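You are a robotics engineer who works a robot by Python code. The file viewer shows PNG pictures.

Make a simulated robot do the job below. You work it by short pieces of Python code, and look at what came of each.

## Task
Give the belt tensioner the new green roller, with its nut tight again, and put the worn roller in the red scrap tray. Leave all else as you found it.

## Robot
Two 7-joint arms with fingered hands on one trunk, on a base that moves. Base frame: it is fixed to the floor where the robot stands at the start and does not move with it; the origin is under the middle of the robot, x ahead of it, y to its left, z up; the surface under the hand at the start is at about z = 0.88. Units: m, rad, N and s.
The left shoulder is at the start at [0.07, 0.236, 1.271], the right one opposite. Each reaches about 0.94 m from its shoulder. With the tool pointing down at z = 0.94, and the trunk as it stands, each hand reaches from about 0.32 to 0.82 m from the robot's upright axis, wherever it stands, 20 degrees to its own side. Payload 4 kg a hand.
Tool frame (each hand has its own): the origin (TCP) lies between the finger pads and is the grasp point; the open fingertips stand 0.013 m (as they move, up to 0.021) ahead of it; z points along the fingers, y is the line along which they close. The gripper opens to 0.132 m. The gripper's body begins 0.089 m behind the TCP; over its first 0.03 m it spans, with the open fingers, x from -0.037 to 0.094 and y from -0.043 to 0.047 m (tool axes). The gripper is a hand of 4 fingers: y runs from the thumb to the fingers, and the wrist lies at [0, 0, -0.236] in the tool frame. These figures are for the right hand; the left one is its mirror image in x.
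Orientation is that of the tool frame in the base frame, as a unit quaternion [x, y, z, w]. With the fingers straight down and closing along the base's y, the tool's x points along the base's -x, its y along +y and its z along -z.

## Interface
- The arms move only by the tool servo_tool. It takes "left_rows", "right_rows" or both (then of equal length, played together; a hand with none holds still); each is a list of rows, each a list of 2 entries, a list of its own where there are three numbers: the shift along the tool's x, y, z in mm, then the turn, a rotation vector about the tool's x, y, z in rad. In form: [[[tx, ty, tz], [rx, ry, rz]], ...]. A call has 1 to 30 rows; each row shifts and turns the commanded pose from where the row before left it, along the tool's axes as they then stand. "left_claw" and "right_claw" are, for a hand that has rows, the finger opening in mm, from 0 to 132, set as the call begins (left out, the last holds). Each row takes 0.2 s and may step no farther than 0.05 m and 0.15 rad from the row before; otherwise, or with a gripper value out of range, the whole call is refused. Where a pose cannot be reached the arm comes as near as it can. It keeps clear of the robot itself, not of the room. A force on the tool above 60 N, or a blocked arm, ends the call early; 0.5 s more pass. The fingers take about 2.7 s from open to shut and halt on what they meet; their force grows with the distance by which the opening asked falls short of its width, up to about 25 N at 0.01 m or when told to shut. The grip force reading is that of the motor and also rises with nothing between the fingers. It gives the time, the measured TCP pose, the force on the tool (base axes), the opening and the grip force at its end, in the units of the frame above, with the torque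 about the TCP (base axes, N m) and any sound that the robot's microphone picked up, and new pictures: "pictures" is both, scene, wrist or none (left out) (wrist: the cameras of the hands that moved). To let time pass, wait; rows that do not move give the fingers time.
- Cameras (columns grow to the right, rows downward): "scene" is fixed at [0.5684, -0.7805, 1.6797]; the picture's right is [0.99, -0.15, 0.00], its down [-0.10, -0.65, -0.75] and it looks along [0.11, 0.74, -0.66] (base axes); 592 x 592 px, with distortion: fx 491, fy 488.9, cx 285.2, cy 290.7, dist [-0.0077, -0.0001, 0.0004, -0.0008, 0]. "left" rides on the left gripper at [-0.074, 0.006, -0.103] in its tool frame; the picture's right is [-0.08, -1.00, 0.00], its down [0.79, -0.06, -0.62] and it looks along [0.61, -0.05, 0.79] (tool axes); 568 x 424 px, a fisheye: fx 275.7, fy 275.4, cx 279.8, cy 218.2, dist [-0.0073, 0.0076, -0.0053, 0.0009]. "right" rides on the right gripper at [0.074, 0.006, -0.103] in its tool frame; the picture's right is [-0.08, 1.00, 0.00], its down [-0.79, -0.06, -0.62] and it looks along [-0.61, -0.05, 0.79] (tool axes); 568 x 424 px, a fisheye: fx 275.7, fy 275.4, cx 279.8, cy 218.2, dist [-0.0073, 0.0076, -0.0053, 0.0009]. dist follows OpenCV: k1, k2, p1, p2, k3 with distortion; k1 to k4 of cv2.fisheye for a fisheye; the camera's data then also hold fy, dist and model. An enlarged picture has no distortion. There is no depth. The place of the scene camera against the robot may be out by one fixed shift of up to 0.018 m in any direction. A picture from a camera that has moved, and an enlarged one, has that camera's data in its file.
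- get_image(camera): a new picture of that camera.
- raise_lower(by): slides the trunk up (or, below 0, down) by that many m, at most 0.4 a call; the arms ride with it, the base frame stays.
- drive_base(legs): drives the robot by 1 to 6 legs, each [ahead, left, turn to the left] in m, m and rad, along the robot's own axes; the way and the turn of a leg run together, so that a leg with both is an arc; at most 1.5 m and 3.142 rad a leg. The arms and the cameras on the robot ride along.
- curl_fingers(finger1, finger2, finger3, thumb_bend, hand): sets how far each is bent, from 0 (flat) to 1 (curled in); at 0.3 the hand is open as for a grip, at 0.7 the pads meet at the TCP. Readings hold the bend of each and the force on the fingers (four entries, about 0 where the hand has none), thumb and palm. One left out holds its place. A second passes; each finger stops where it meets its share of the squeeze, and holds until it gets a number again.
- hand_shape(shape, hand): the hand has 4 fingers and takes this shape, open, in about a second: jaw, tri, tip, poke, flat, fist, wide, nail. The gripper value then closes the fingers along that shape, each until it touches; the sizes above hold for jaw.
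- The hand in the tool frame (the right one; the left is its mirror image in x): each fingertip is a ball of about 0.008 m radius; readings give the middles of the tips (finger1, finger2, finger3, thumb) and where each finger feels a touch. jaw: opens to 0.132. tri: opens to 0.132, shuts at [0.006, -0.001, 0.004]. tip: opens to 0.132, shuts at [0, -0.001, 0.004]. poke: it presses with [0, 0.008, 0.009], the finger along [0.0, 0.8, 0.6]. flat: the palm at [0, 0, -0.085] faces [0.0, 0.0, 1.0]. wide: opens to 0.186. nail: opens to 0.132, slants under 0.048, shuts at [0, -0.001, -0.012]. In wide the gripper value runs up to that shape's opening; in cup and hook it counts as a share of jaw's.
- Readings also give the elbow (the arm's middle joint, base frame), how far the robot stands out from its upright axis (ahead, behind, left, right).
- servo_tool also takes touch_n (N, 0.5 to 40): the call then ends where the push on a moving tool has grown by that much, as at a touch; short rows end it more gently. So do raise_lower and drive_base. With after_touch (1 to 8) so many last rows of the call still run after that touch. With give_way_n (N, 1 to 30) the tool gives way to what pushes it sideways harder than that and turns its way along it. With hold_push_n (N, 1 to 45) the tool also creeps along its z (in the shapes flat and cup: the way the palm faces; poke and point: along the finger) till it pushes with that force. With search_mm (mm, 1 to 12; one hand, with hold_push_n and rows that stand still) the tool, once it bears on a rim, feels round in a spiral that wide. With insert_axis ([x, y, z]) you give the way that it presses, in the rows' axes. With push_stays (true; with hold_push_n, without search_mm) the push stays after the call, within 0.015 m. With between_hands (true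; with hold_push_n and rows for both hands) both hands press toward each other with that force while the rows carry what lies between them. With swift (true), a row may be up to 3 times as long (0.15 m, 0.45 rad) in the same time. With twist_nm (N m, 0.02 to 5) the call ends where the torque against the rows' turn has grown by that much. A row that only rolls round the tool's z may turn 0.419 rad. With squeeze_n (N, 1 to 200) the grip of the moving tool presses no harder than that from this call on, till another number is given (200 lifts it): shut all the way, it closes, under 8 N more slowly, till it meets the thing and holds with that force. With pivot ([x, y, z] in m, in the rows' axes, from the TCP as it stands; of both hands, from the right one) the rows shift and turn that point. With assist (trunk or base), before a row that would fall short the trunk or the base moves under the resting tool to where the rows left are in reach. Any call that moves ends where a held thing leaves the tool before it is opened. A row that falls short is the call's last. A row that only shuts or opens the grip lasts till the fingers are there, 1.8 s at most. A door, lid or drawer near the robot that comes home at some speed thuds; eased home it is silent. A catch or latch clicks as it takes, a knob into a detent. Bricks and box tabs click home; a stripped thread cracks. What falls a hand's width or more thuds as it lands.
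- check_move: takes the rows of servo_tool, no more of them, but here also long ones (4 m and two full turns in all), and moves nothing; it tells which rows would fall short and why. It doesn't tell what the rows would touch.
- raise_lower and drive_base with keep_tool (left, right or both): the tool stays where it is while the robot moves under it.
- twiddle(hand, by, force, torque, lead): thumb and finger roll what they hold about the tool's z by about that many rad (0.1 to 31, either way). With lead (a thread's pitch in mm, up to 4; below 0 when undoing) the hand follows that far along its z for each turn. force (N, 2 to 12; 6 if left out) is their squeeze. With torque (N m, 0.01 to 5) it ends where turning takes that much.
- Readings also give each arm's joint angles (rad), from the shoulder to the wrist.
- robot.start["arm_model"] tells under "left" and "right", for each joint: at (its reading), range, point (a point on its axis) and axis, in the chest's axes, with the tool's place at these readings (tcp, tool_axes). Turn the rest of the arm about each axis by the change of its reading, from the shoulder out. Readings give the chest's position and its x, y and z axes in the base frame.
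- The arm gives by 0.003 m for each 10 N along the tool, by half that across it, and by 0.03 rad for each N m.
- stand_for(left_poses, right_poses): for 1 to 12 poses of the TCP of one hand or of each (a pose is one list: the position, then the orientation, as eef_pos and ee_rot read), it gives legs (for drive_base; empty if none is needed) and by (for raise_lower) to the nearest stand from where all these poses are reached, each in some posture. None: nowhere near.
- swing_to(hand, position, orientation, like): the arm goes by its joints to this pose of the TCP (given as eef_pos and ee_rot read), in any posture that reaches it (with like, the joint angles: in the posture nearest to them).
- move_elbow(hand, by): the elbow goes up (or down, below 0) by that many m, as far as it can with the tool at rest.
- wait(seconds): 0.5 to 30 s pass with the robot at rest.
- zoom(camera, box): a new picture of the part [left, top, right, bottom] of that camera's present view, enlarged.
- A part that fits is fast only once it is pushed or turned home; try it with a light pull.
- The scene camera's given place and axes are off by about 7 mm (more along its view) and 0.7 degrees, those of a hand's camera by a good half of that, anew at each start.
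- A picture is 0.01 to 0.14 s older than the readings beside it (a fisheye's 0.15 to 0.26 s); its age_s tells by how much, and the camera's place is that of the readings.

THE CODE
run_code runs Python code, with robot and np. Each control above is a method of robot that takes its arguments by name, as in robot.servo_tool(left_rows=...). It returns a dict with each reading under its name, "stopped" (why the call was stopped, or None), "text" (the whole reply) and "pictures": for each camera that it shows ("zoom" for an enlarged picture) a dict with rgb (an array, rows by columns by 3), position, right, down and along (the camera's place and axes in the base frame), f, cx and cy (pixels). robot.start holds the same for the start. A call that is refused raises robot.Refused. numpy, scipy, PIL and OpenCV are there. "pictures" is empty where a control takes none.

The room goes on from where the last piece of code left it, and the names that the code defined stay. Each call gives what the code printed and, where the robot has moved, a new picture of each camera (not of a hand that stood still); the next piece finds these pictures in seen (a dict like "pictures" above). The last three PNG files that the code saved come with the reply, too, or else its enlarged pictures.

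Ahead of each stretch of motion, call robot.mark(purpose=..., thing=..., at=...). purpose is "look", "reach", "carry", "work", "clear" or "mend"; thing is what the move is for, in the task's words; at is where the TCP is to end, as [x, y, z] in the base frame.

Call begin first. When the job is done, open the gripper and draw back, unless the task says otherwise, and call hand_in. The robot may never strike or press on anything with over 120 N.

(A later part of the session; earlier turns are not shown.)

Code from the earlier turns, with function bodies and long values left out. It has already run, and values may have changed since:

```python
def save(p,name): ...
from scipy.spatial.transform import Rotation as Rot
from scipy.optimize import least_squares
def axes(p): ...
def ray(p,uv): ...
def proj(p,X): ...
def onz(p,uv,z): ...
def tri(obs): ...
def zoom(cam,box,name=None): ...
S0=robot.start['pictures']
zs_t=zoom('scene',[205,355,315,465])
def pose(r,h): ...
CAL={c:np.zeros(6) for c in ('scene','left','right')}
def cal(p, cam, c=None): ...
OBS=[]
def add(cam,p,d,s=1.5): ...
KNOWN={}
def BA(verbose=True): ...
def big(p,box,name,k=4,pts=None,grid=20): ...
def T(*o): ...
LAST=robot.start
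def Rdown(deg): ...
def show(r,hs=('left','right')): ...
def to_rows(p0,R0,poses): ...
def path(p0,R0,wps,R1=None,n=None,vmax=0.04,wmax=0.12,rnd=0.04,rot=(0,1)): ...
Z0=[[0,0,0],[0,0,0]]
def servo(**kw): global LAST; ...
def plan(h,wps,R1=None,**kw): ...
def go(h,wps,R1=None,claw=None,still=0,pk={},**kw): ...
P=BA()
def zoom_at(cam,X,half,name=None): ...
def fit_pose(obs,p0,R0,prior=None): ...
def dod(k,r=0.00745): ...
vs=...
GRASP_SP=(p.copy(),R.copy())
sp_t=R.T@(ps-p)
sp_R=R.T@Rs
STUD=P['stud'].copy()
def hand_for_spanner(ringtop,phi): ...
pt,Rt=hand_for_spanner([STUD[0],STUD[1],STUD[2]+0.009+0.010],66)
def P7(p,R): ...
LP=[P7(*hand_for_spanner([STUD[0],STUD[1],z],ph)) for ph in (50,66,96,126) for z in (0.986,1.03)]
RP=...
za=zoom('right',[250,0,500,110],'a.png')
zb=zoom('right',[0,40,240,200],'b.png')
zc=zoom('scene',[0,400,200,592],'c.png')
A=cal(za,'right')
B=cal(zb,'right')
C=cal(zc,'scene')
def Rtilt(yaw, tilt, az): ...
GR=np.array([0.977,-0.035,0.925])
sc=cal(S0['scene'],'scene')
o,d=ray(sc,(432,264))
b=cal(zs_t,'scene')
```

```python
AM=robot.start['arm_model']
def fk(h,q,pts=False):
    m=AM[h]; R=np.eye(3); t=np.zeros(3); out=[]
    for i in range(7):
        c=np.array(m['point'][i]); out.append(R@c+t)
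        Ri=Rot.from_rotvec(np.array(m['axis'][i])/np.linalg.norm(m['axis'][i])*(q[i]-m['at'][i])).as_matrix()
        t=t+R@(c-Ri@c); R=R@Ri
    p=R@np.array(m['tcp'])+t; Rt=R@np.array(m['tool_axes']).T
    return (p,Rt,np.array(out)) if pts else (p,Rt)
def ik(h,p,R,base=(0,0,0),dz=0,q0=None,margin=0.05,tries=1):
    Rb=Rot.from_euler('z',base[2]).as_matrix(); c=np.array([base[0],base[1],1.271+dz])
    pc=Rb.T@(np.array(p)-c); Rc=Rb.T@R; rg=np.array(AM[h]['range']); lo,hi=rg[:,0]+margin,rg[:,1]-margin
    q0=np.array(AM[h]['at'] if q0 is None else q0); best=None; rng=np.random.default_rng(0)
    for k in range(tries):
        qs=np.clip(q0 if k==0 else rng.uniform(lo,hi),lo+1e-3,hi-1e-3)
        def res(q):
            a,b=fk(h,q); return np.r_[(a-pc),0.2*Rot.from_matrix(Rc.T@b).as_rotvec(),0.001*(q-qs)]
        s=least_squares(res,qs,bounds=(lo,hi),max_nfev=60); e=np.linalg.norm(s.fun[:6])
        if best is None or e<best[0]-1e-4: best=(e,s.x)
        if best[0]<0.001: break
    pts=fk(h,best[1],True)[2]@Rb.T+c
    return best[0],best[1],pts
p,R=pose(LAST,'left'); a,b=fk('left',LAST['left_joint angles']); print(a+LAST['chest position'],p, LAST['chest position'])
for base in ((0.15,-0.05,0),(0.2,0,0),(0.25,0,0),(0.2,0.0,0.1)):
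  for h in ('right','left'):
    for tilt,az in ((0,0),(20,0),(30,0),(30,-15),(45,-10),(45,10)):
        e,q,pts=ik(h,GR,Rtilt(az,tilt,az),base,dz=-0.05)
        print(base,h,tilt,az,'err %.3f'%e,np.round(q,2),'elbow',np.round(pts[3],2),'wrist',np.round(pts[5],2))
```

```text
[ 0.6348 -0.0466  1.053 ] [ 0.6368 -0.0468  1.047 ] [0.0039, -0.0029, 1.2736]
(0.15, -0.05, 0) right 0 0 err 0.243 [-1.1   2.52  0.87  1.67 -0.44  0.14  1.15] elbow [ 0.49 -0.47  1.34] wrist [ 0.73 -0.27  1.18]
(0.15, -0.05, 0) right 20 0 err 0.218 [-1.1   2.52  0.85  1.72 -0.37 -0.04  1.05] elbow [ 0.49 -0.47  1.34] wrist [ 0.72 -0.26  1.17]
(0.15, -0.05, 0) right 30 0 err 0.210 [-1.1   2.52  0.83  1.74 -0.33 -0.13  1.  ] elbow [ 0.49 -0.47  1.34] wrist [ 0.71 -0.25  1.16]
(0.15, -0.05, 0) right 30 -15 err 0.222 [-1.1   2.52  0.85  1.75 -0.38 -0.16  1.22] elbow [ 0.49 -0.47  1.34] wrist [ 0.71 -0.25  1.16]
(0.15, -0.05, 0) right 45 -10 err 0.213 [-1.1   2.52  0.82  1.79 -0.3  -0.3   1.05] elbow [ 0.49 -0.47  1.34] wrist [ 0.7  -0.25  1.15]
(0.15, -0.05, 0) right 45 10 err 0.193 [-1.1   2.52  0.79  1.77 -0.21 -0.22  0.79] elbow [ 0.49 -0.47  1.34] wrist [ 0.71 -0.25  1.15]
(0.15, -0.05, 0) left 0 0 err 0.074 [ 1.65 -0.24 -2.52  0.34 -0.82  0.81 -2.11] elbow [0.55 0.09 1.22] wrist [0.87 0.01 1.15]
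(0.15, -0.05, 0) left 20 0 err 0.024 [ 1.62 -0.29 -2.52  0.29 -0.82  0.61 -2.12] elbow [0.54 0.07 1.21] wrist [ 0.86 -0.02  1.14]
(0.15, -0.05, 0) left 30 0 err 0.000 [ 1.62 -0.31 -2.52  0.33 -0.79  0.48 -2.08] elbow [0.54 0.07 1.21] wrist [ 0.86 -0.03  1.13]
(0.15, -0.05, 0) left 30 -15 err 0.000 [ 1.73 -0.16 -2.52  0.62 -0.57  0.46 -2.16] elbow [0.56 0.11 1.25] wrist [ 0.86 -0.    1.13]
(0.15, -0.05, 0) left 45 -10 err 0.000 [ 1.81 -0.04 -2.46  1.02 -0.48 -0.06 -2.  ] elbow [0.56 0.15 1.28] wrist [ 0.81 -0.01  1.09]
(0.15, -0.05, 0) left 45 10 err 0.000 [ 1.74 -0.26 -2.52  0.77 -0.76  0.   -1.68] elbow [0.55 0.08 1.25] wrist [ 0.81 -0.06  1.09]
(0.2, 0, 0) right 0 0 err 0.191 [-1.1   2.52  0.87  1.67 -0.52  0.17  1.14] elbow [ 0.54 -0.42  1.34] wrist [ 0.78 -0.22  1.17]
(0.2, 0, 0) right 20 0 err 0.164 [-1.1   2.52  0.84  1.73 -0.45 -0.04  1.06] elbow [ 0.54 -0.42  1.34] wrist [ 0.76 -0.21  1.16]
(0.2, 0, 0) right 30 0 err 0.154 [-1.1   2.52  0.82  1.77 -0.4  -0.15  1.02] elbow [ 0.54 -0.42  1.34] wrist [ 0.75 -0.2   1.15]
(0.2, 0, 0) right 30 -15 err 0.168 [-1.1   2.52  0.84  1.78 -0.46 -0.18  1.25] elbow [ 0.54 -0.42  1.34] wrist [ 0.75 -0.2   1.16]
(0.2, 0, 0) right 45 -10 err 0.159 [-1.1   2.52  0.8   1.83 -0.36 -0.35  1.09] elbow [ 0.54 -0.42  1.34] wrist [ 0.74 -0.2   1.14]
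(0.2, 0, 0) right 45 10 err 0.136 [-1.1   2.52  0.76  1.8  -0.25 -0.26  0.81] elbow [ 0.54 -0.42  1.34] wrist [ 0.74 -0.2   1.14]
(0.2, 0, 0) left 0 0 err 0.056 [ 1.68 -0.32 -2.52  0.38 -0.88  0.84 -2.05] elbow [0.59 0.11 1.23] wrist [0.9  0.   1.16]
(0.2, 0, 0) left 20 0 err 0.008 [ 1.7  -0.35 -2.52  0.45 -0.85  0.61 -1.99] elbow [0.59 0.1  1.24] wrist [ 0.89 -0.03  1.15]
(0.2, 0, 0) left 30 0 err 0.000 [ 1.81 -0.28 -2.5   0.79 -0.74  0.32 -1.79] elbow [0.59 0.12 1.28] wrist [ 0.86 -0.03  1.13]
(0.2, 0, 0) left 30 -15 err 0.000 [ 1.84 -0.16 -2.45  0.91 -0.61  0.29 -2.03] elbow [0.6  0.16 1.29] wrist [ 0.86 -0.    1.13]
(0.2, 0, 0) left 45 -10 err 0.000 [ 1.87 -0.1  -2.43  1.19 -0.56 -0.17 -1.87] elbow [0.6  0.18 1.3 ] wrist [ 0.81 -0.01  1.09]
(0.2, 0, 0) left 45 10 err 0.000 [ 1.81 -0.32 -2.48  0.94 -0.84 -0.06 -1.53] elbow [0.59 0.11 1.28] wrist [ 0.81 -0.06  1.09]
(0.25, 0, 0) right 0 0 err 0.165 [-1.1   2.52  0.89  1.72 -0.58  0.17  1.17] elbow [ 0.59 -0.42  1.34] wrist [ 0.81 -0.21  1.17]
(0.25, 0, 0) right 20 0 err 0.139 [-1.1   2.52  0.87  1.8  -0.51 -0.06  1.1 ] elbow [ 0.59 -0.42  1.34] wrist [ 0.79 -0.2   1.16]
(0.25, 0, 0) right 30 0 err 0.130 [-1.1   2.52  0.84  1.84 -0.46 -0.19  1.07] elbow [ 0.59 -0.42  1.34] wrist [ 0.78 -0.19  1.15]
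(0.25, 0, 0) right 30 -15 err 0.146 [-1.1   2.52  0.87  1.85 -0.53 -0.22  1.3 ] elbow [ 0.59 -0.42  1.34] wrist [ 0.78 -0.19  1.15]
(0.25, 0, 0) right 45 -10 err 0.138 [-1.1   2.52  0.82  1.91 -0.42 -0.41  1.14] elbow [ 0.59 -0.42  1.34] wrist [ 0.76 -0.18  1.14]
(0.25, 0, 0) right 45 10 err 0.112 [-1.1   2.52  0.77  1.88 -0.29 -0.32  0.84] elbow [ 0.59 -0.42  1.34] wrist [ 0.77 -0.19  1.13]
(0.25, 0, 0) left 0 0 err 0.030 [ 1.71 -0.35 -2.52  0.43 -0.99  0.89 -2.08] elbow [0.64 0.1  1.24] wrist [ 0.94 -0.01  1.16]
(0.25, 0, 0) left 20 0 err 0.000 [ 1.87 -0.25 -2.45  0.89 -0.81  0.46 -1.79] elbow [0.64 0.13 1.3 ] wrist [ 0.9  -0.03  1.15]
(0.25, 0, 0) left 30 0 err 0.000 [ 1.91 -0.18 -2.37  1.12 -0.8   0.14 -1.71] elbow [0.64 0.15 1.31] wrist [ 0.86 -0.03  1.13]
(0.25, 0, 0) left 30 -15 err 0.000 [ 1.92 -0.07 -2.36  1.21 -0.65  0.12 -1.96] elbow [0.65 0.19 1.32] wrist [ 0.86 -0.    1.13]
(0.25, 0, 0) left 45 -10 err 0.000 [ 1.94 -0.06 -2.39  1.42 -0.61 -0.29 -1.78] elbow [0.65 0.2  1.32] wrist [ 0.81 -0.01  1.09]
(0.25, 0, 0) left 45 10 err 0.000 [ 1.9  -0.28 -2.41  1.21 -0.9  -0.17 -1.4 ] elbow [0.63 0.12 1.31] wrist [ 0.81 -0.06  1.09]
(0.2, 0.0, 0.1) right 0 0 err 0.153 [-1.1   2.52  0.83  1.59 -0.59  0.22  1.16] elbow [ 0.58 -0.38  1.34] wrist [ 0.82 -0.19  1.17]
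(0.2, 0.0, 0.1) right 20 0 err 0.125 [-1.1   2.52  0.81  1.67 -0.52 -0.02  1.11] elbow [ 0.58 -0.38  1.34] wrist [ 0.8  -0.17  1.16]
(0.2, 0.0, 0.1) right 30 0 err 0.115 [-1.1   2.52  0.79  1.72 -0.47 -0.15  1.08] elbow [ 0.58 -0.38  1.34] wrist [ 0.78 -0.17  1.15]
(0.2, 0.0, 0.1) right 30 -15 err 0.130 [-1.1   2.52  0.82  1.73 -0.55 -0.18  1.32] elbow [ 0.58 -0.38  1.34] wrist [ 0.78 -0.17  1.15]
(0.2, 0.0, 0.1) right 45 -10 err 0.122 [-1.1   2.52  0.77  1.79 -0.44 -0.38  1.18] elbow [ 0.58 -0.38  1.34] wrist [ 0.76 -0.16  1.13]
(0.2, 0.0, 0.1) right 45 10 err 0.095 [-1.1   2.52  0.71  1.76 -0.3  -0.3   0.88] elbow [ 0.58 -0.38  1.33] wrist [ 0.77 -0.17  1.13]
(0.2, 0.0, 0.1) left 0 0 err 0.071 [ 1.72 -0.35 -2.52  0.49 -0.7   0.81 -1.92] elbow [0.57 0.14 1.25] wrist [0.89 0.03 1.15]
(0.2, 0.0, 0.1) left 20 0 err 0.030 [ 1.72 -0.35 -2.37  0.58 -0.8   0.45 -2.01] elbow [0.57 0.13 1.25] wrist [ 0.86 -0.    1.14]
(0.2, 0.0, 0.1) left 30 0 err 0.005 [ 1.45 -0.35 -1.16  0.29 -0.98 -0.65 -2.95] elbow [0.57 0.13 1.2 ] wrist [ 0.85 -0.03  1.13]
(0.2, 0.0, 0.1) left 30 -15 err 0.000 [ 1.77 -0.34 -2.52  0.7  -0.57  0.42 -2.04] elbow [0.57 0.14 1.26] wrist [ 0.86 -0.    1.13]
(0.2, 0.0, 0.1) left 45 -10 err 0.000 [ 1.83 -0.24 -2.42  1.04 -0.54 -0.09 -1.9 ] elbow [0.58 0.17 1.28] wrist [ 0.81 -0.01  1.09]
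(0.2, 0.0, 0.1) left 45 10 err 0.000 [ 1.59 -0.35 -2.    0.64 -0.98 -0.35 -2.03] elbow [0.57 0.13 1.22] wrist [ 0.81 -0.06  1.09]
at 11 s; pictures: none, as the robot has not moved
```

```python
qalt=[2.3,0.5,2.2,1.5,-1.1,-0.5,0]
for base in ((0.15,-0.05,0),(0.2,0,0)):
    for tilt,az in ((0,0),(20,0),(30,0),(30,-15),(45,-10),(45,10)):
        e,q,pts=ik('right',GR,Rtilt(az,tilt,az),base,dz=-0.05,q0=qalt,tries=8)
        print(base,tilt,az,'err %.3f'%e,np.round(q,2),'elbow',np.round(pts[3],2),'wrist',np.round(pts[5],2))
for base in ((0.1,-0.15,0),(0.15,-0.1,0),(0.2,-0.05,0),(0.2,-0.1,0)):
    print(base)
    for nm,h,p,R in [('nut','right',[0.595,-0.21,0.99],Rdown(0)),('nut90','right',[0.595,-0.21,0.99],Rdown(90)),('plate','right',[0.598,-0.24,0.98],Rdown(96)),('plate-84','right',[0.598,-0.24,0.98],Rdown(-84)),('high','right',[0.595,-0.21,1.08],Rdown(0)),('tray','right',[0.55,-0.55,0.93],Rdown(0)),
        ('sp66','left',*hand_for_spanner([STUD[0],STUD[1],0.986],66)),('sp126','left',*hand_for_spanner([STUD[0],STUD[1],0.986],126)),('sp36','left',*hand_for_spanner([STUD[0],STUD[1],0.986],36)),('rest','left',*GRASP_SP),
        ('green','left',GR,Rtilt(-15,30,-15)),('shaft','left',[0.595,-0.21,0.96],Rtilt(-60,30,-60)),('shaft2','left',[0.595,-0.21,1.05],Rtilt(-60,30,-60))]:
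        e,q,pts=ik(h,p,R,base); print('  ',nm,'err %.3f'%e,np.round(q,2),'elbow',np.round(pts[3],2),'wrist',np.round(pts[5],2))
```

```text
(0.15, -0.05, 0) 0 0 err 0.062 [ 1.38 -0.31 -0.06  0.18 -0.   -1.34 -1.25] elbow [ 0.55 -0.18  1.19] wrist [ 0.89 -0.06  1.16]
(0.15, -0.05, 0) 20 0 err 0.013 [ 1.36 -0.33 -0.2   0.18  0.   -1.17 -1.19] elbow [ 0.54 -0.17  1.18] wrist [ 0.88 -0.04  1.14]
(0.15, -0.05, 0) 30 0 err 0.000 [ 1.51 -0.35  2.43  0.1   0.6   0.78  2.7 ] elbow [ 0.55 -0.18  1.18] wrist [ 0.86 -0.03  1.13]
(0.15, -0.05, 0) 30 -15 err 0.002 [ 1.32 -0.35 -0.47  0.22 -0.03 -1.15 -0.75] elbow [ 0.53 -0.15  1.17] wrist [ 0.86 -0.01  1.13]
(0.15, -0.05, 0) 45 -10 err 0.000 [ 1.68 -0.33 -2.52  0.63 -0.8   0.05  1.43] elbow [ 0.54 -0.15  1.23] wrist [ 0.81 -0.01  1.09]
(0.15, -0.05, 0) 45 10 err 0.000 [ 1.8  -0.13 -2.52  0.96 -0.47 -0.02  1.21] elbow [ 0.55 -0.22  1.28] wrist [ 0.81 -0.06  1.09]
(0.2, 0, 0) 0 0 err 0.021 [ 1.39 -0.27 -0.05  0.18  0.   -1.49 -1.3 ] elbow [ 0.6  -0.14  1.19] wrist [ 0.95 -0.04  1.16]
(0.2, 0, 0) 20 0 err 0.000 [ 1.8  -0.18 -2.52  0.71 -0.78  0.55  1.19] elbow [ 0.6  -0.15  1.27] wrist [ 0.9  -0.03  1.15]
(0.2, 0, 0) 30 0 err 0.000 [ 1.9  -0.1  -2.52  1.04 -0.65  0.24  1.36] elbow [ 0.6  -0.18  1.31] wrist [ 0.86 -0.03  1.13]
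(0.2, 0, 0) 30 -15 err 0.000 [ 1.84 -0.21 -2.52  0.87 -0.83  0.29  1.54] elbow [ 0.6  -0.14  1.29] wrist [ 0.86 -0.    1.13]
(0.2, 0, 0) 45 -10 err 0.000 [ 1.9  -0.16 -2.52  1.18 -0.75 -0.14  1.64] elbow [ 0.6  -0.16  1.31] wrist [ 0.81 -0.01  1.09]
(0.2, 0, 0) 45 10 err 0.000 [ 1.93  0.04 -2.52  1.34 -0.44 -0.2   1.25] elbow [ 0.6  -0.23  1.32] wrist [ 0.81 -0.06  1.09]
(0.1, -0.15, 0)
   nut err 0.065 [-1.1   2.52  1.08  2.06 -0.95  0.19  1.44] elbow [ 0.44 -0.57  1.39] wrist [ 0.56 -0.3   1.23]
   nut90 err 0.065 [-1.1   2.52  1.08  2.06 -0.95  0.19 -0.13] elbow [ 0.44 -0.57  1.39] wrist [ 0.56 -0.3   1.23]
   plate err 0.052 [-1.1   2.52  1.04  2.04 -0.98  0.19 -0.28] elbow [ 0.44 -0.57  1.39] wrist [ 0.57 -0.31  1.22]
   plate-84 err 0.052 [-1.1   2.52  1.04  2.04 -0.98  0.19  2.87] elbow [ 0.44 -0.57  1.39] wrist [ 0.57 -0.31  1.22]
   high err 0.054 [-1.1   2.52  1.34  2.01 -1.22  0.33  1.44] elbow [ 0.44 -0.56  1.4 ] wrist [ 0.56 -0.29  1.31]
   tray err 0.000 [-0.77  2.23  0.31  1.97 -0.88  0.22  0.84] elbow [ 0.34 -0.65  1.41] wrist [ 0.55 -0.55  1.17]
   sp66 err 0.000 [ 1.95  0.15 -2.07  1.5  -1.2   0.47 -0.59] elbow [0.49 0.11 1.39] wrist [ 0.65 -0.11  1.22]
   sp126 err 0.000 [ 1.94  0.3  -1.91  1.96 -1.18  0.29  0.79] elbow [0.49 0.16 1.38] wrist [ 0.54 -0.11  1.22]
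   sp36 err 0.000 [ 1.95 -0.07 -2.2   1.21 -1.15  0.61 -1.18] elbow [0.49 0.04 1.38] wrist [ 0.69 -0.15  1.22]
   rest err 0.000 [ 2.02  0.7  -2.52  1.66 -0.91  0.29 -2.06] elbow [0.43 0.3  1.37] wrist [0.65 0.19 1.14]
   green err 0.013 [ 1.48 -0.1  -2.52  0.22 -0.5   0.57 -2.39] elbow [0.51 0.03 1.22] wrist [ 0.85 -0.    1.13]
   shaft err 0.000 [ 2.01  0.25 -2.25  2.   -0.48 -0.13 -2.52] elbow [0.48 0.15 1.4 ] wrist [ 0.54 -0.11  1.16]
   shaft2 err 0.000 [ 2.17  0.32 -2.13  2.04 -0.59  0.04 -2.44] elbow [0.45 0.17 1.45] wrist [ 0.54 -0.11  1.25]
(0.15, -0.1, 0)
   nut err 0.028 [-1.1   2.52  1.1   2.15 -1.1   0.2   1.5 ] elbow [ 0.49 -0.51  1.39] wrist [ 0.58 -0.25  1.23]
   nut90 err 0.028 [-1.1   2.52  1.1   2.15 -1.1   0.2  -0.07] elbow [ 0.49 -0.51  1.39] wrist [ 0.58 -0.25  1.23]
   plate err 0.016 [-1.1   2.52  1.06  2.12 -1.12  0.19 -0.22] elbow [ 0.49 -0.52  1.39] wrist [ 0.59 -0.26  1.22]
   plate-84 err 0.016 [-1.1   2.52  1.06  2.12 -1.12  0.19  2.92] elbow [ 0.49 -0.52  1.39] wrist [ 0.59 -0.26  1.22]
   high err 0.018 [-1.1   2.52  1.4   2.1  -1.39  0.37  1.49] elbow [ 0.49 -0.51  1.4 ] wrist [ 0.59 -0.24  1.32]
   tray err 0.000 [-0.54  2.05  0.11  2.04 -0.96  0.16  0.68] elbow [ 0.33 -0.64  1.4 ] wrist [ 0.55 -0.55  1.17]
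   sp66 err 0.000 [ 1.95  0.08 -2.    1.61 -1.19  0.43 -0.4 ] elbow [0.54 0.14 1.39] wrist [ 0.65 -0.11  1.22]
   sp126 err 0.000 [ 1.93  0.17 -1.85  2.02 -1.17  0.26  0.99] elbow [0.54 0.17 1.38] wrist [ 0.54 -0.11  1.22]
   sp36 err 0.000 [ 1.96 -0.11 -2.11  1.33 -1.16  0.55 -1.01] elbow [0.54 0.07 1.39] wrist [ 0.69 -0.15  1.22]
   rest err 0.000 [ 2.06  0.7  -2.5   1.89 -0.9   0.18 -1.88] elbow [0.47 0.35 1.38] wrist [0.65 0.19 1.14]
   green err 0.000 [ 1.67 -0.06 -2.52  0.7  -0.5   0.37 -2.21] elbow [0.56 0.1  1.28] wrist [ 0.86 -0.    1.13]
   shaft err 0.000 [ 2.01  0.11 -2.18  2.05 -0.53 -0.22 -2.34] elbow [0.54 0.15 1.41] wrist [ 0.54 -0.11  1.16]
   shaft2 err 0.000 [ 2.18  0.18 -2.04  2.09 -0.64 -0.04 -2.26] elbow [0.51 0.17 1.46] wrist [ 0.54 -0.11  1.25]
(0.2, -0.05, 0)
   nut err 0.000 [-1.03  2.52  1.03  2.29 -1.14  0.2   1.59] elbow [ 0.53 -0.47  1.41] wrist [ 0.59 -0.21  1.23]
   nut90 err 0.000 [-1.03  2.52  1.03  2.29 -1.14  0.2   0.01] elbow [ 0.53 -0.47  1.41] wrist [ 0.59 -0.21  1.23]
   plate err 0.000 [-0.9   2.52  0.81  2.3  -0.98  0.2  -0.16] elbow [ 0.51 -0.47  1.44] wrist [ 0.6  -0.24  1.22]
   plate-84 err 0.000 [-1.09  2.41  1.06  2.28 -1.21  0.16  2.95] elbow [ 0.52 -0.5   1.39] wrist [ 0.6  -0.24  1.22]
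   high err 0.000 [-0.76  2.52  1.03  2.29 -1.13  0.47  1.59] elbow [ 0.48 -0.47  1.48] wrist [ 0.59 -0.21  1.32]
   tray err 0.000 [-0.24  2.09 -0.33  2.08 -0.83  0.18  0.55] elbow [ 0.33 -0.59  1.42] wrist [ 0.55 -0.55  1.17]
   sp66 err 0.000 [ 1.95 -0.01 -1.93  1.68 -1.18  0.41 -0.23] elbow [0.59 0.15 1.39] wrist [ 0.65 -0.11  1.22]
   sp126 err 0.000 [ 1.91  0.02 -1.78  2.03 -1.17  0.25  1.17] elbow [0.6  0.16 1.38] wrist [ 0.54 -0.11  1.22]
   sp36 err 0.000 [ 1.97 -0.19 -2.03  1.4  -1.16  0.53 -0.86] elbow [0.58 0.09 1.39] wrist [ 0.69 -0.15  1.22]
   rest err 0.000 [ 2.06  0.67 -2.44  2.08 -0.92  0.08 -1.68] elbow [0.53 0.39 1.38] wrist [0.65 0.19 1.14]
   green err 0.000 [ 1.77 -0.05 -2.46  0.99 -0.55  0.19 -2.09] elbow [0.61 0.15 1.32] wrist [ 0.86 -0.    1.13]
   shaft err 0.000 [ 2.03 -0.07 -2.1   2.06 -0.59 -0.27 -2.14] elbow [0.58 0.14 1.41] wrist [ 0.54 -0.11  1.16]
   shaft2 err 0.000 [ 2.2   0.02 -1.95  2.1  -0.68 -0.09 -2.07] elbow [0.55 0.17 1.47] wrist [ 0.54 -0.11  1.25]
(0.2, -0.1, 0)
   nut err 0.022 [-1.1   2.52  1.14  2.29 -1.13  0.18  1.63] elbow [ 0.54 -0.51  1.4 ] wrist [ 0.59 -0.24  1.23]
   nut90 err 0.022 [-1.1   2.52  1.14  2.29 -1.13  0.18  0.06] elbow [ 0.54 -0.51  1.4 ] wrist [ 0.59 -0.24  1.23]
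   plate err 0.008 [-1.1   2.52  1.09  2.27 -1.15  0.16 -0.08] elbow [ 0.54 -0.51  1.39] wrist [ 0.6  -0.25  1.22]
   plate-84 err 0.017 [-1.1   2.52  1.07  2.22 -1.14  0.21  2.95] elbow [ 0.54 -0.52  1.39] wrist [ 0.61 -0.26  1.22]
   high err 0.011 [-1.1   2.52  1.46  2.25 -1.41  0.39  1.64] elbow [ 0.53 -0.51  1.41] wrist [ 0.59 -0.23  1.32]
   tray err 0.000 [-0.3   2.03 -0.16  2.18 -0.93  0.11  0.68] elbow [ 0.34 -0.65  1.41] wrist [ 0.55 -0.55  1.17]
   sp66 err 0.000 [ 1.98  0.12 -1.97  1.81 -1.16  0.38 -0.24] elbow [0.59 0.15 1.4 ] wrist [ 0.65 -0.11  1.22]
   sp126 err 0.000 [ 1.96  0.15 -1.83  2.17 -1.12  0.23  1.16] elbow [0.59 0.16 1.4 ] wrist [ 0.54 -0.11  1.22]
   sp36 err 0.000 [ 1.99 -0.05 -2.04  1.55 -1.15  0.48 -0.86] elbow [0.59 0.09 1.4 ] wrist [ 0.69 -0.15  1.22]
   rest err 0.000 [ 2.11  0.78 -2.52  2.07 -0.92  0.09 -1.82] elbow [0.5  0.37 1.38] wrist [0.65 0.19 1.14]
   green err 0.000 [ 1.8   0.06 -2.45  1.08 -0.52  0.16 -2.15] elbow [0.61 0.14 1.33] wrist [ 0.86 -0.    1.13]
   shaft err 0.000 [ 2.02  0.08 -2.13  2.18 -0.6  -0.32 -2.22] elbow [0.59 0.14 1.41] wrist [ 0.54 -0.11  1.16]
   shaft2 err 0.000 [ 2.19  0.17 -1.97  2.22 -0.7  -0.12 -2.13] elbow [0.56 0.17 1.46] wrist [ 0.54 -0.11  1.25]
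at 11 s; pictures: none, as the robot has not moved
```

```python
robot.mark(purpose='carry',thing='spanner',at=pt.tolist())
LAST=robot.drive_base(legs=[[0.2,0.0,0.0]],keep_tool='left'); show(LAST); print(LAST['robot x, y, heading'],LAST['stands out'],LAST['chest position'])
```

```text
t 15.2 stopped: None
left [ 0.6368 -0.0471  1.0467] yaw 62.58 z [-0.0598  0.0291 -0.9978] F [-0.2, 0.3, 0.3] T [0.02, 0.01, 0.02] w 0.0114 gf 24.8 ff [8.8, 7.4, 7.8, 0.0, 23.4, 0.0]
   tips [[-0.0233, 0.013, 0.0047], [0.0001, 0.0115, 0.0056], [0.0226, 0.0127, 0.0046], [0.0006, -0.0143, 0.0025]] q [2.016, 0.058, -1.805, 1.74, -1.312, 0.463, -0.37]
right [ 0.6454 -0.3341  1.1106] yaw -0.11 z [ 0.     0.002 -1.   ] F [0.1, 0.4, -0.3] T [-0.01, 0.01, -0.02] w 0.132 gf 0.1 ff [0.1, 0.0, 0.0, 0.1, 0.0, 0.0]
   tips [[0.0225, 0.0739, 0.0051], [-0.0001, 0.075, 0.0058], [-0.0233, 0.0743, 0.0048], [-0.0002, -0.0749, 0.0041]] q [-0.38, 2.346, 0.471, 2.103, -1.131, 0.576, 1.0]
   | left_touch: [[-0.0249, 0.0065, 0.0041], [-0.0005, 0.0062, 0.004], [0.0235, 0.0066, 0.0052], [-0.0007, -0.0094, 0.0028]]
[0.2002, -0.001, -0.0] [0.498, 0.288, 0.299, 0.56] [0.2062, -0.0022, 1.272]
at 15 s; pictures: scene, right
```

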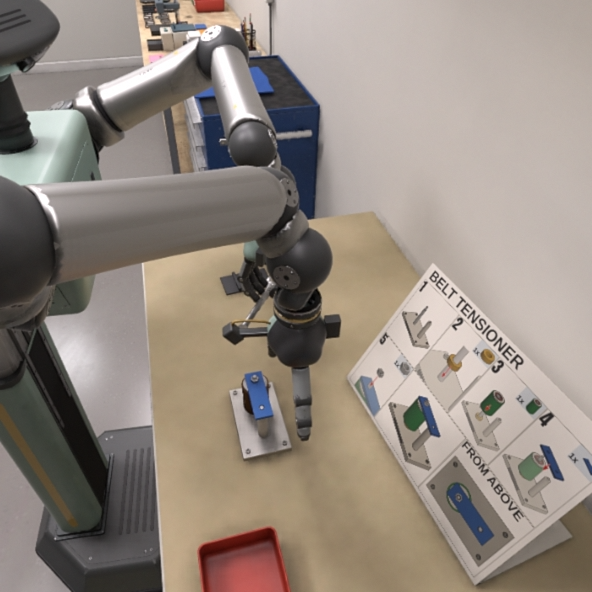

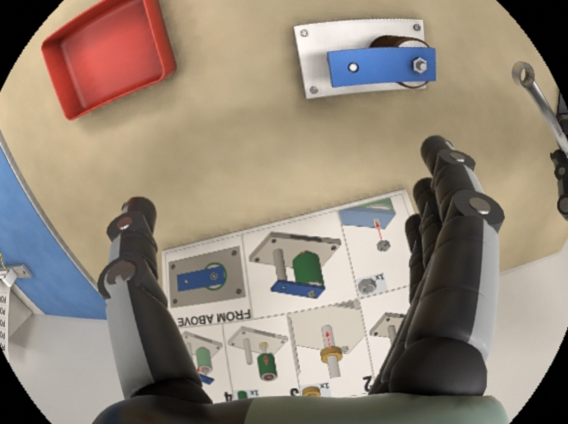

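```python
def go(h,wps,R1=None,claw=None,still=0,pk={},check=True,**kw):
    rows=plan(h,wps,R1,**pk)+[Z0]*still
    a={h+'_rows':rows}
    if check:
        t=robot.check_move(**a)['text']
        if not t.startswith('every row'): print('NOT MOVED:',t); return None
    if claw is not None: a[h+'_claw']=claw
    r=servo(**a,**kw); show(r,(h,)); return r
zr7=zoom('right',[300,10,450,110]); big(zr7,[0,100,568,470],'c.png',2,pts=[proj(cal(zr7,'right'),P[k]) for k in ('stud','pin','b00','b10','b01','p00','p10','p01','p11')])
r=go('left',[pt+[0,0.01,0.012],pt],Rt,still=2,pk=dict(vmax=0.02))
zr8=zoom_at('right',STUD+[0,0,0.005],28); big(zr8,[100,100,500,500],'a.png',2)
zs8=zoom_at('scene',STUD+[0,0,0.005],20); big(zs8,[100,100,500,500],'b.png',2)
```

```text
t 17.7 stopped: None
left [ 0.6396 -0.1087  1.0101] yaw 70.29 z [-0.067   0.0188 -0.9976] F [0.8, -0.3, -0.5] T [0.03, 0.0, 0.02] w 0.0114 gf 25.2 ff [8.9, 7.3, 7.8, 0.1, 23.4, 0.0]
   tips [[-0.0222, 0.011, 0.0047], [0.0001, 0.0115, 0.0056], [0.0226, 0.0127, 0.0046], [0.0006, -0.0143, 0.0025]] q [1.995, -0.127, -1.906, 1.574, -1.183, 0.487, -0.201]
   | left_mean force: [0.18, 0.08, -0.75]
   | left_touch: [[-0.0254, 0.0071, 0.0035], [0.0003, 0.0058, 0.0036], [0.0225, 0.008, 0.005], [-0.0012, -0.0091, 0.0026]]
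   | right_mean force: [0.01, 0.12, -0.12]
   | left joints allow a turn about the tool's z of: [2.793, -3.316]
at 18 s; pictures: scene, left, c.png, a.png, b.png
```

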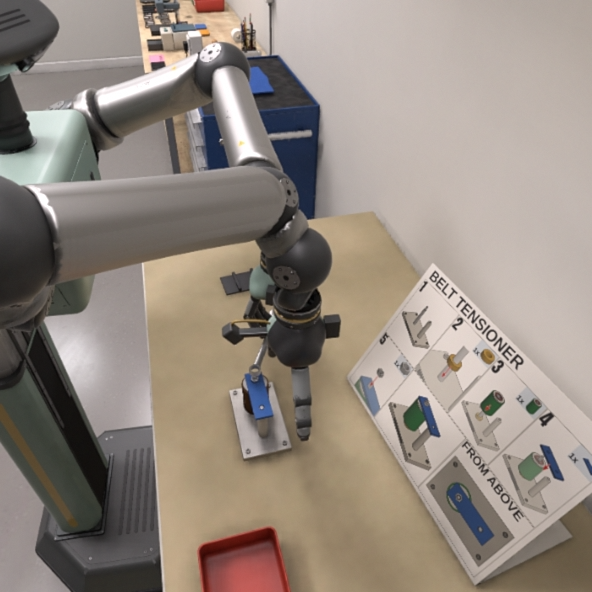

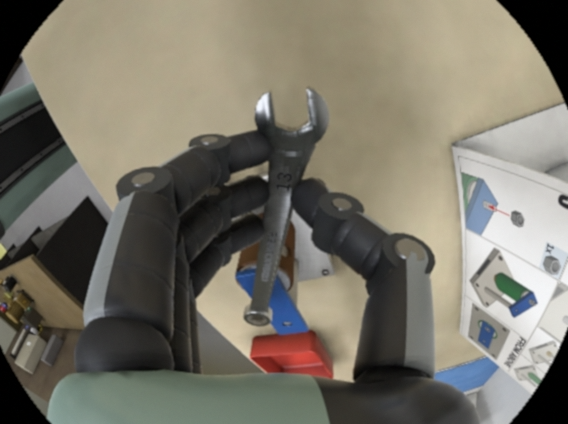

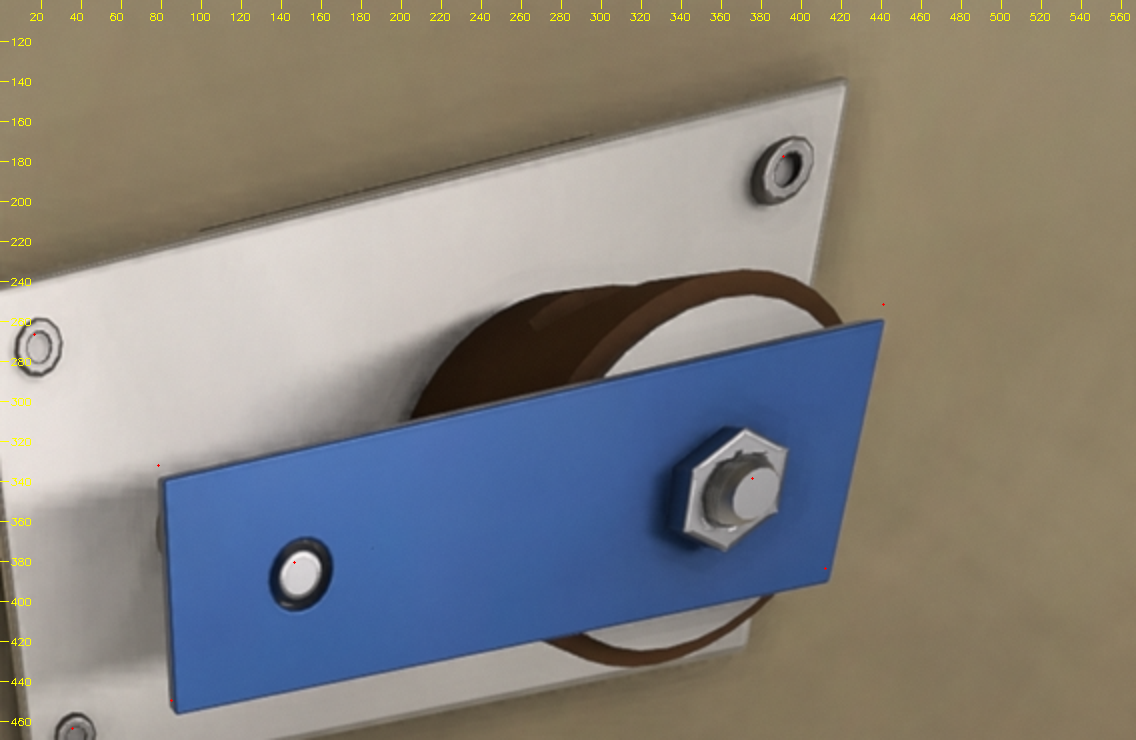

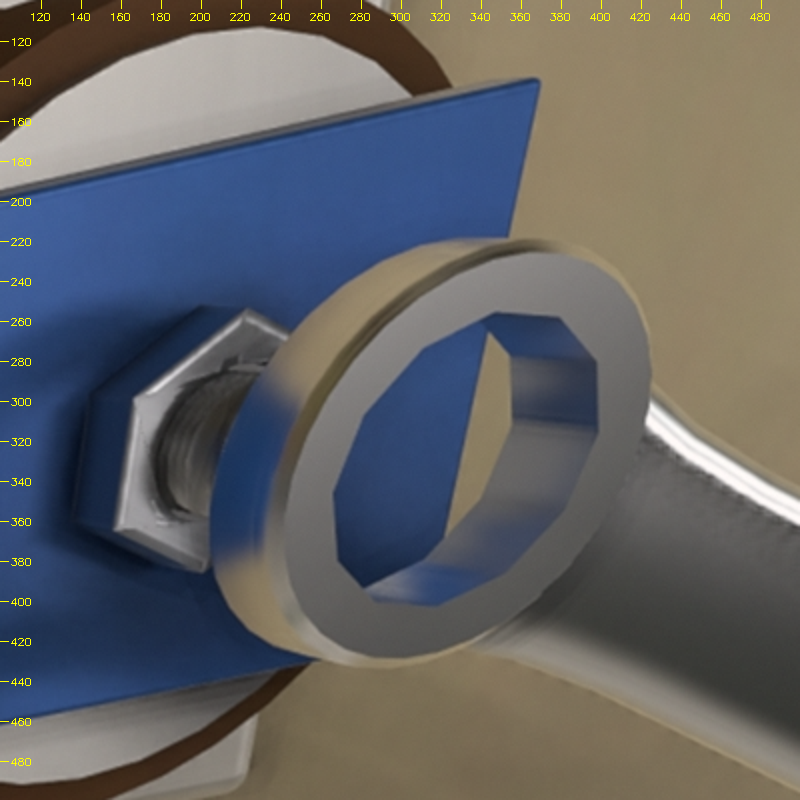

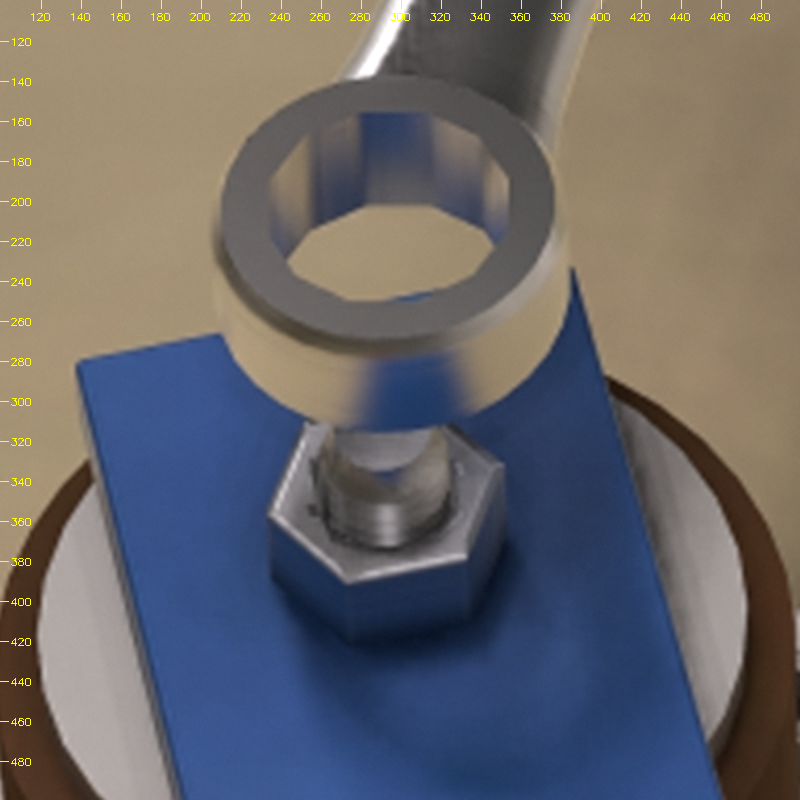

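```python
PN={}
def pkey(p,cam): return (cam,)+tuple(np.round(p['position'],4))
def cal(p,cam,c=None,n=None):
    c=CAL[cam] if c is None else c
    if n is None: n=PN.get(pkey(p,cam),np.zeros(6))
    c=c+n
    R=axes(p); q=dict(p); q['position']=np.array(p['position'],float)+R@c[:3]
    R2=R@Rot.from_rotvec(c[3:]).as_matrix(); q['right'],q['down'],q['along']=R2.T
    return q
def BA(show_names=None):
    names=sorted({o[0] for o in OBS if o[0] not in KNOWN and len({pkey(q[2],q[1]) for q in OBS if q[0]==o[0]})>1})
    X0=[tri([(cal(o[2],o[1]),o[3]) for o in OBS if o[0]==n])[0] for n in names]
    cams=['scene','left','right']; keys=sorted({pkey(o[2],o[1]) for o in OBS if o[1]!='scene'}); nk=18+6*len(keys)
    groups={}
    for o in OBS:
        if o[0] in names or o[0] in KNOWN: groups.setdefault(id(o[2]),[]).append(o)
    def res(x,ret=False):
        C={c:x[6*i:6*i+6] for i,c in enumerate(cams)}; N={k:x[18+6*i:24+6*i] for i,k in enumerate(keys)}
        P={n:x[nk+3*i:nk+3+3*i] for i,n in enumerate(names)}; P.update(KNOWN)
        r=[];info=[]
        for g in groups.values():
            c,p=g[0][1],g[0][2]; q=cal(p,c,C[c],N.get(pkey(p,c),np.zeros(6))); q0=cal(p,c,C[c],np.zeros(6))
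            for n,c,p,uv,s in g:
                own=n in KNOWN and n[0].lower()==c[0]   # a camera's own fingertips share its pose noise
                qq=q0 if own else q
                Rq=np.array([qq['right'],qq['down'],qq['along']]); cc=Rq@(P[n]-qq['position'])
                e=(np.array([qq['cx']+qq['f']*cc[0]/cc[2],qq['cy']+qq['f']*cc[1]/cc[2]]) if 'model' not in qq else proj(qq,P[n]))-uv
                r+=list(e/s); info.append((n,c,e))
        r+=list(C['scene'][:3]/0.010)+list(C['scene'][3:]/0.008)
        for c in ('left','right'): r+=list(C[c][:3]/0.0025)+list(C[c][3:]/0.0045)
        for k in keys: r+=list(N[k][:3]/0.0005)+list(N[k][3:]/0.002)
        if ret: return C,N,P,info
        return np.array(r)
    x0=np.concatenate([CAL[c] for c in cams]+[PN.get(k,np.zeros(6)) for k in keys]+X0)
    s=least_squares(res,x0,loss='soft_l1',f_scale=2,x_scale=0.001,max_nfev=25)
    C,N,P,info=res(s.x,True)
    for c in cams: CAL[c]=C[c].copy(); print(c,C[c])
    for k in keys: PN[k]=N[k].copy()
    for n in (show_names or []): print(n,P[n],[(i[1][0],tuple(np.round(i[2],1).tolist())) for i in info if i[0]==n])
    print('rms',np.sqrt(np.mean([i[2]**2 for i in info])))
    return P
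add('right',zr7,dict(stud=(377.5,346),pin=(150,386),b00=(19,272),b01=(392,183),p00=(82,339),p10=(88,456),p01=(441,259),p11=(414,390),nA=(372,313),nB=(345,335),nC=(341,365),nD=(363,374),nF=(394,324)),1.2)
add('right',zr8,dict(nA=(223,254),nB=(165,298),nC=(156,364),nD=(202,385),p01=(369,139)),2)
add('scene',zs8,dict(nA=(233,357),nB=(274,391),nC=(333,379),nD=(351,332),p01=(139,281)),2)
P=BA(['stud','pin','nA','nB','nC','nD','nAb','p00','p01','ring','b00'])
NUT=np.mean([P['n'+k] for k in 'ABCDEF'],0); STUD=P['stud'].copy()
vr=[(399,315),(381,354),(351,385),(317,402),(287,399),(269,379),(266,346),(283,306),(311,274),(347,255),(379,258),(398,280)]
vsn=[(313,155),(341,169),(355,190),(354,216),(339,238),(310,251),(276,250),(250,237),(235,214),(236,189),(252,167),(280,155)]
zl8=zoom('left',[230,290,290,340]); big(zl8,[130,180,430,480],'a.png',3,pts=vs)
p,R=pose(LAST,'left'); pe,Re=p+R@sp_t,R@sp_R; print('expected',pe,Rot.from_matrix(Re).as_euler('ZYX',degrees=True))
r8=cal(zr8,'right'); s8=cal(zs8,'scene'); l8=cal(zl8,'left')
print([np.round(proj(r8,pe+Re@dod(-k))) for k in range(3)],[np.round(proj(s8,pe+Re@dod(-k))) for k in range(3)])
```

```text
scene [-0.0102 -0.0191 -0.0058 -0.0057  0.007  -0.006 ]
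left [ 0.0021  0.0024  0.0003 -0.0009  0.0032 -0.0041]
right [ 0.0002 -0.0004  0.0029 -0.0031 -0.0024  0.0023]
stud [ 0.5951 -0.211   0.9898] [('s', (0.1, -0.7)), ('r', (1.4, 1.6)), ('l', (1.1, 1.6)), ('s', (0.7, 0.4)), ('r', (-0.2, -0.0)), ('l', (-0.5, 0.4)), ('r', (-0.2, -0.1))]
pin [ 0.6011 -0.2706  0.9778] [('s', (0.0, -0.9)), ('r', (0.1, -0.4)), ('l', (-0.2, 0.9)), ('r', (-0.5, 0.4))]
nA [ 0.5877 -0.2118  0.9842] [('s', (0.1, 0.5)), ('r', (-0.5, 0.4)), ('l', (-0.3, -0.4)), ('r', (0.5, -0.2)), ('r', (-0.3, -0.7)), ('s', (0.0, -1.1))]
nB [ 0.5921 -0.2179  0.9841] [('s', (-0.3, 0.7)), ('r', (-0.4, -0.0)), ('l', (0.1, -0.9)), ('r', (0.7, -0.9)), ('r', (0.7, 0.8)), ('s', (-0.3, 0.1))]
nC [ 0.5995 -0.2171  0.9842] [('s', (-0.1, 0.4)), ('r', (0.3, -0.4)), ('l', (0.3, -0.2)), ('r', (0.2, -0.2)), ('r', (-0.0, 0.2)), ('s', (0.1, -0.2))]
nD [ 0.6024 -0.2101  0.9841] [('s', (-0.2, -0.6)), ('l', (-0.2, 0.2)), ('r', (-0.6, 0.5)), ('r', (-0.8, -0.1)), ('s', (-0.1, -0.4))]
nAb [ 0.5877 -0.2118  0.9779] [('s', (0.1, -0.5)), ('r', (-0.5, -0.3))]
p00 [ 0.5875 -0.2918  0.9781] [('s', (0.1, -0.5)), ('r', (0.4, -0.4)), ('l', (0.1, -0.3)), ('r', (-0.5, -0.0))]
p01 [ 0.5774 -0.1929  0.977 ] [('s', (-0.0, 0.9)), ('l', (0.2, 0.5)), ('r', (0.2, 0.3)), ('r', (0.2, 0.1)), ('s', (-0.1, -0.0))]
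ring [0.5354 0.1671 0.9005] [('s', (-0.1, 0.4)), ('l', (-0.5, -0.1)), ('r', (-1.3, -0.3)), ('s', (-0.4, -0.8)), ('l', (-0.2, 0.9))]
b00 [ 0.5703 -0.3028  0.8964] [('s', (0.0, 0.4)), ('r', (0.6, 0.0)), ('l', (0.5, 0.5)), ('r', (0.0, 0.1))]
rms 0.7982121976731599
expected [ 0.5963 -0.2113  1.0089] [65.8174  0.1911 -0.0364]
[array([357., 372.]), array([327., 403.]), array([294., 418.])] [array([315., 170.]), array([342., 183.]), array([356., 205.])]
at 18 s; pictures: a.png
```

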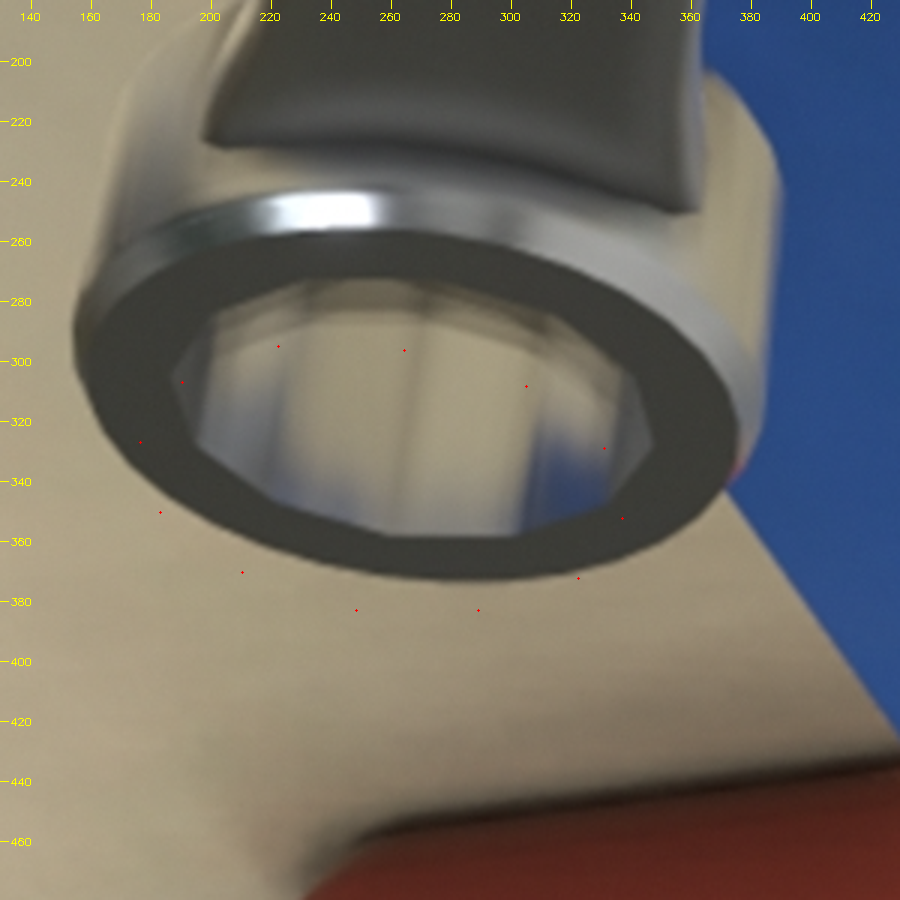

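```python
vl=[(273,273),(314,285),(341,306),(347,328),(332,347),(301,358),(260,358),(222,346),(195,327),(187,305),(200,285),(232,273)]
zl9=zoom('left',[225,75,355,340]); big(zl9,[180,0,400,300],'a.png',3)
zr9=zoom('right',[400,20,560,200]); big(zr9,[0,0,568,568],'b.png',2)
obs=[(r8,dod(1-k),np.array(q),1.5) for k,q in enumerate(vr)]+[(s8,dod(-k),np.array(q),1.5) for k,q in enumerate(vsn)]
ps,Rs,f=fit_pose(obs,pe,Re); print('scene+right',ps,Rot.from_matrix(Rs).as_euler('ZYX',degrees=True),np.round(f,1))
obs2=obs+[(l8,dod(-k),np.array(q),3) for k,q in enumerate(vl)]
ps2,Rs2,f=fit_pose(obs2,pe,Re); print('all',ps2,Rot.from_matrix(Rs2).as_euler('ZYX',degrees=True),np.round(f,1))
print(NUT,STUD)
```

```text
scene+right [ 0.5958 -0.2062  1.0049] [67.1597 -1.2135  2.1945] [ 0.9  4.3  1.5  3.4  1.8  3.2  1.7  2.7  1.6  3.3  1.2  3.4  1.7  3.4  0.7  4.9  1.8  4.6  1.6  5.3  1.5  4.8  1.2  4.6 -4.3  2.2 -5.   1.5 -4.3  2.3 -4.2
  2.  -5.3  1.9 -4.6  1.6 -3.3  2.  -4.   1.8 -3.9  2.1 -3.8  1.8 -3.2  2.  -3.3  1.9]
all [ 0.5958 -0.2082  1.0077] [66.8655 -0.715   0.9611] [-1.3  6.6 -0.8  5.9 -0.5  5.9 -0.6  5.4 -0.8  5.9 -1.3  5.8 -0.7  5.5 -1.7  6.7 -0.7  6.1 -0.8  6.8 -0.9  6.4 -1.1  6.5 -3.5  0.9 -4.2  0.1 -3.6  0.7 -3.6
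  0.2 -4.8  0.2 -4.3 -0.1 -3.   0.4 -3.7  0.4 -3.6  1.  -3.3  0.8 -2.6  1.  -2.6  0.8 -6.4 -0.5 -6.8 -0.8 -6.9 -1.3 -6.8 -1.1 -6.7 -1.  -6.8 -1.  -6.5 -0.8
 -6.6 -0.2 -6.6 -0.1 -6.7 -0.2 -6.6 -0.2 -6.7 -0.2]
[ 0.5951 -0.211   0.9841] [ 0.5951 -0.211   0.9898]
at 18 s; pictures: a.png, b.png
```

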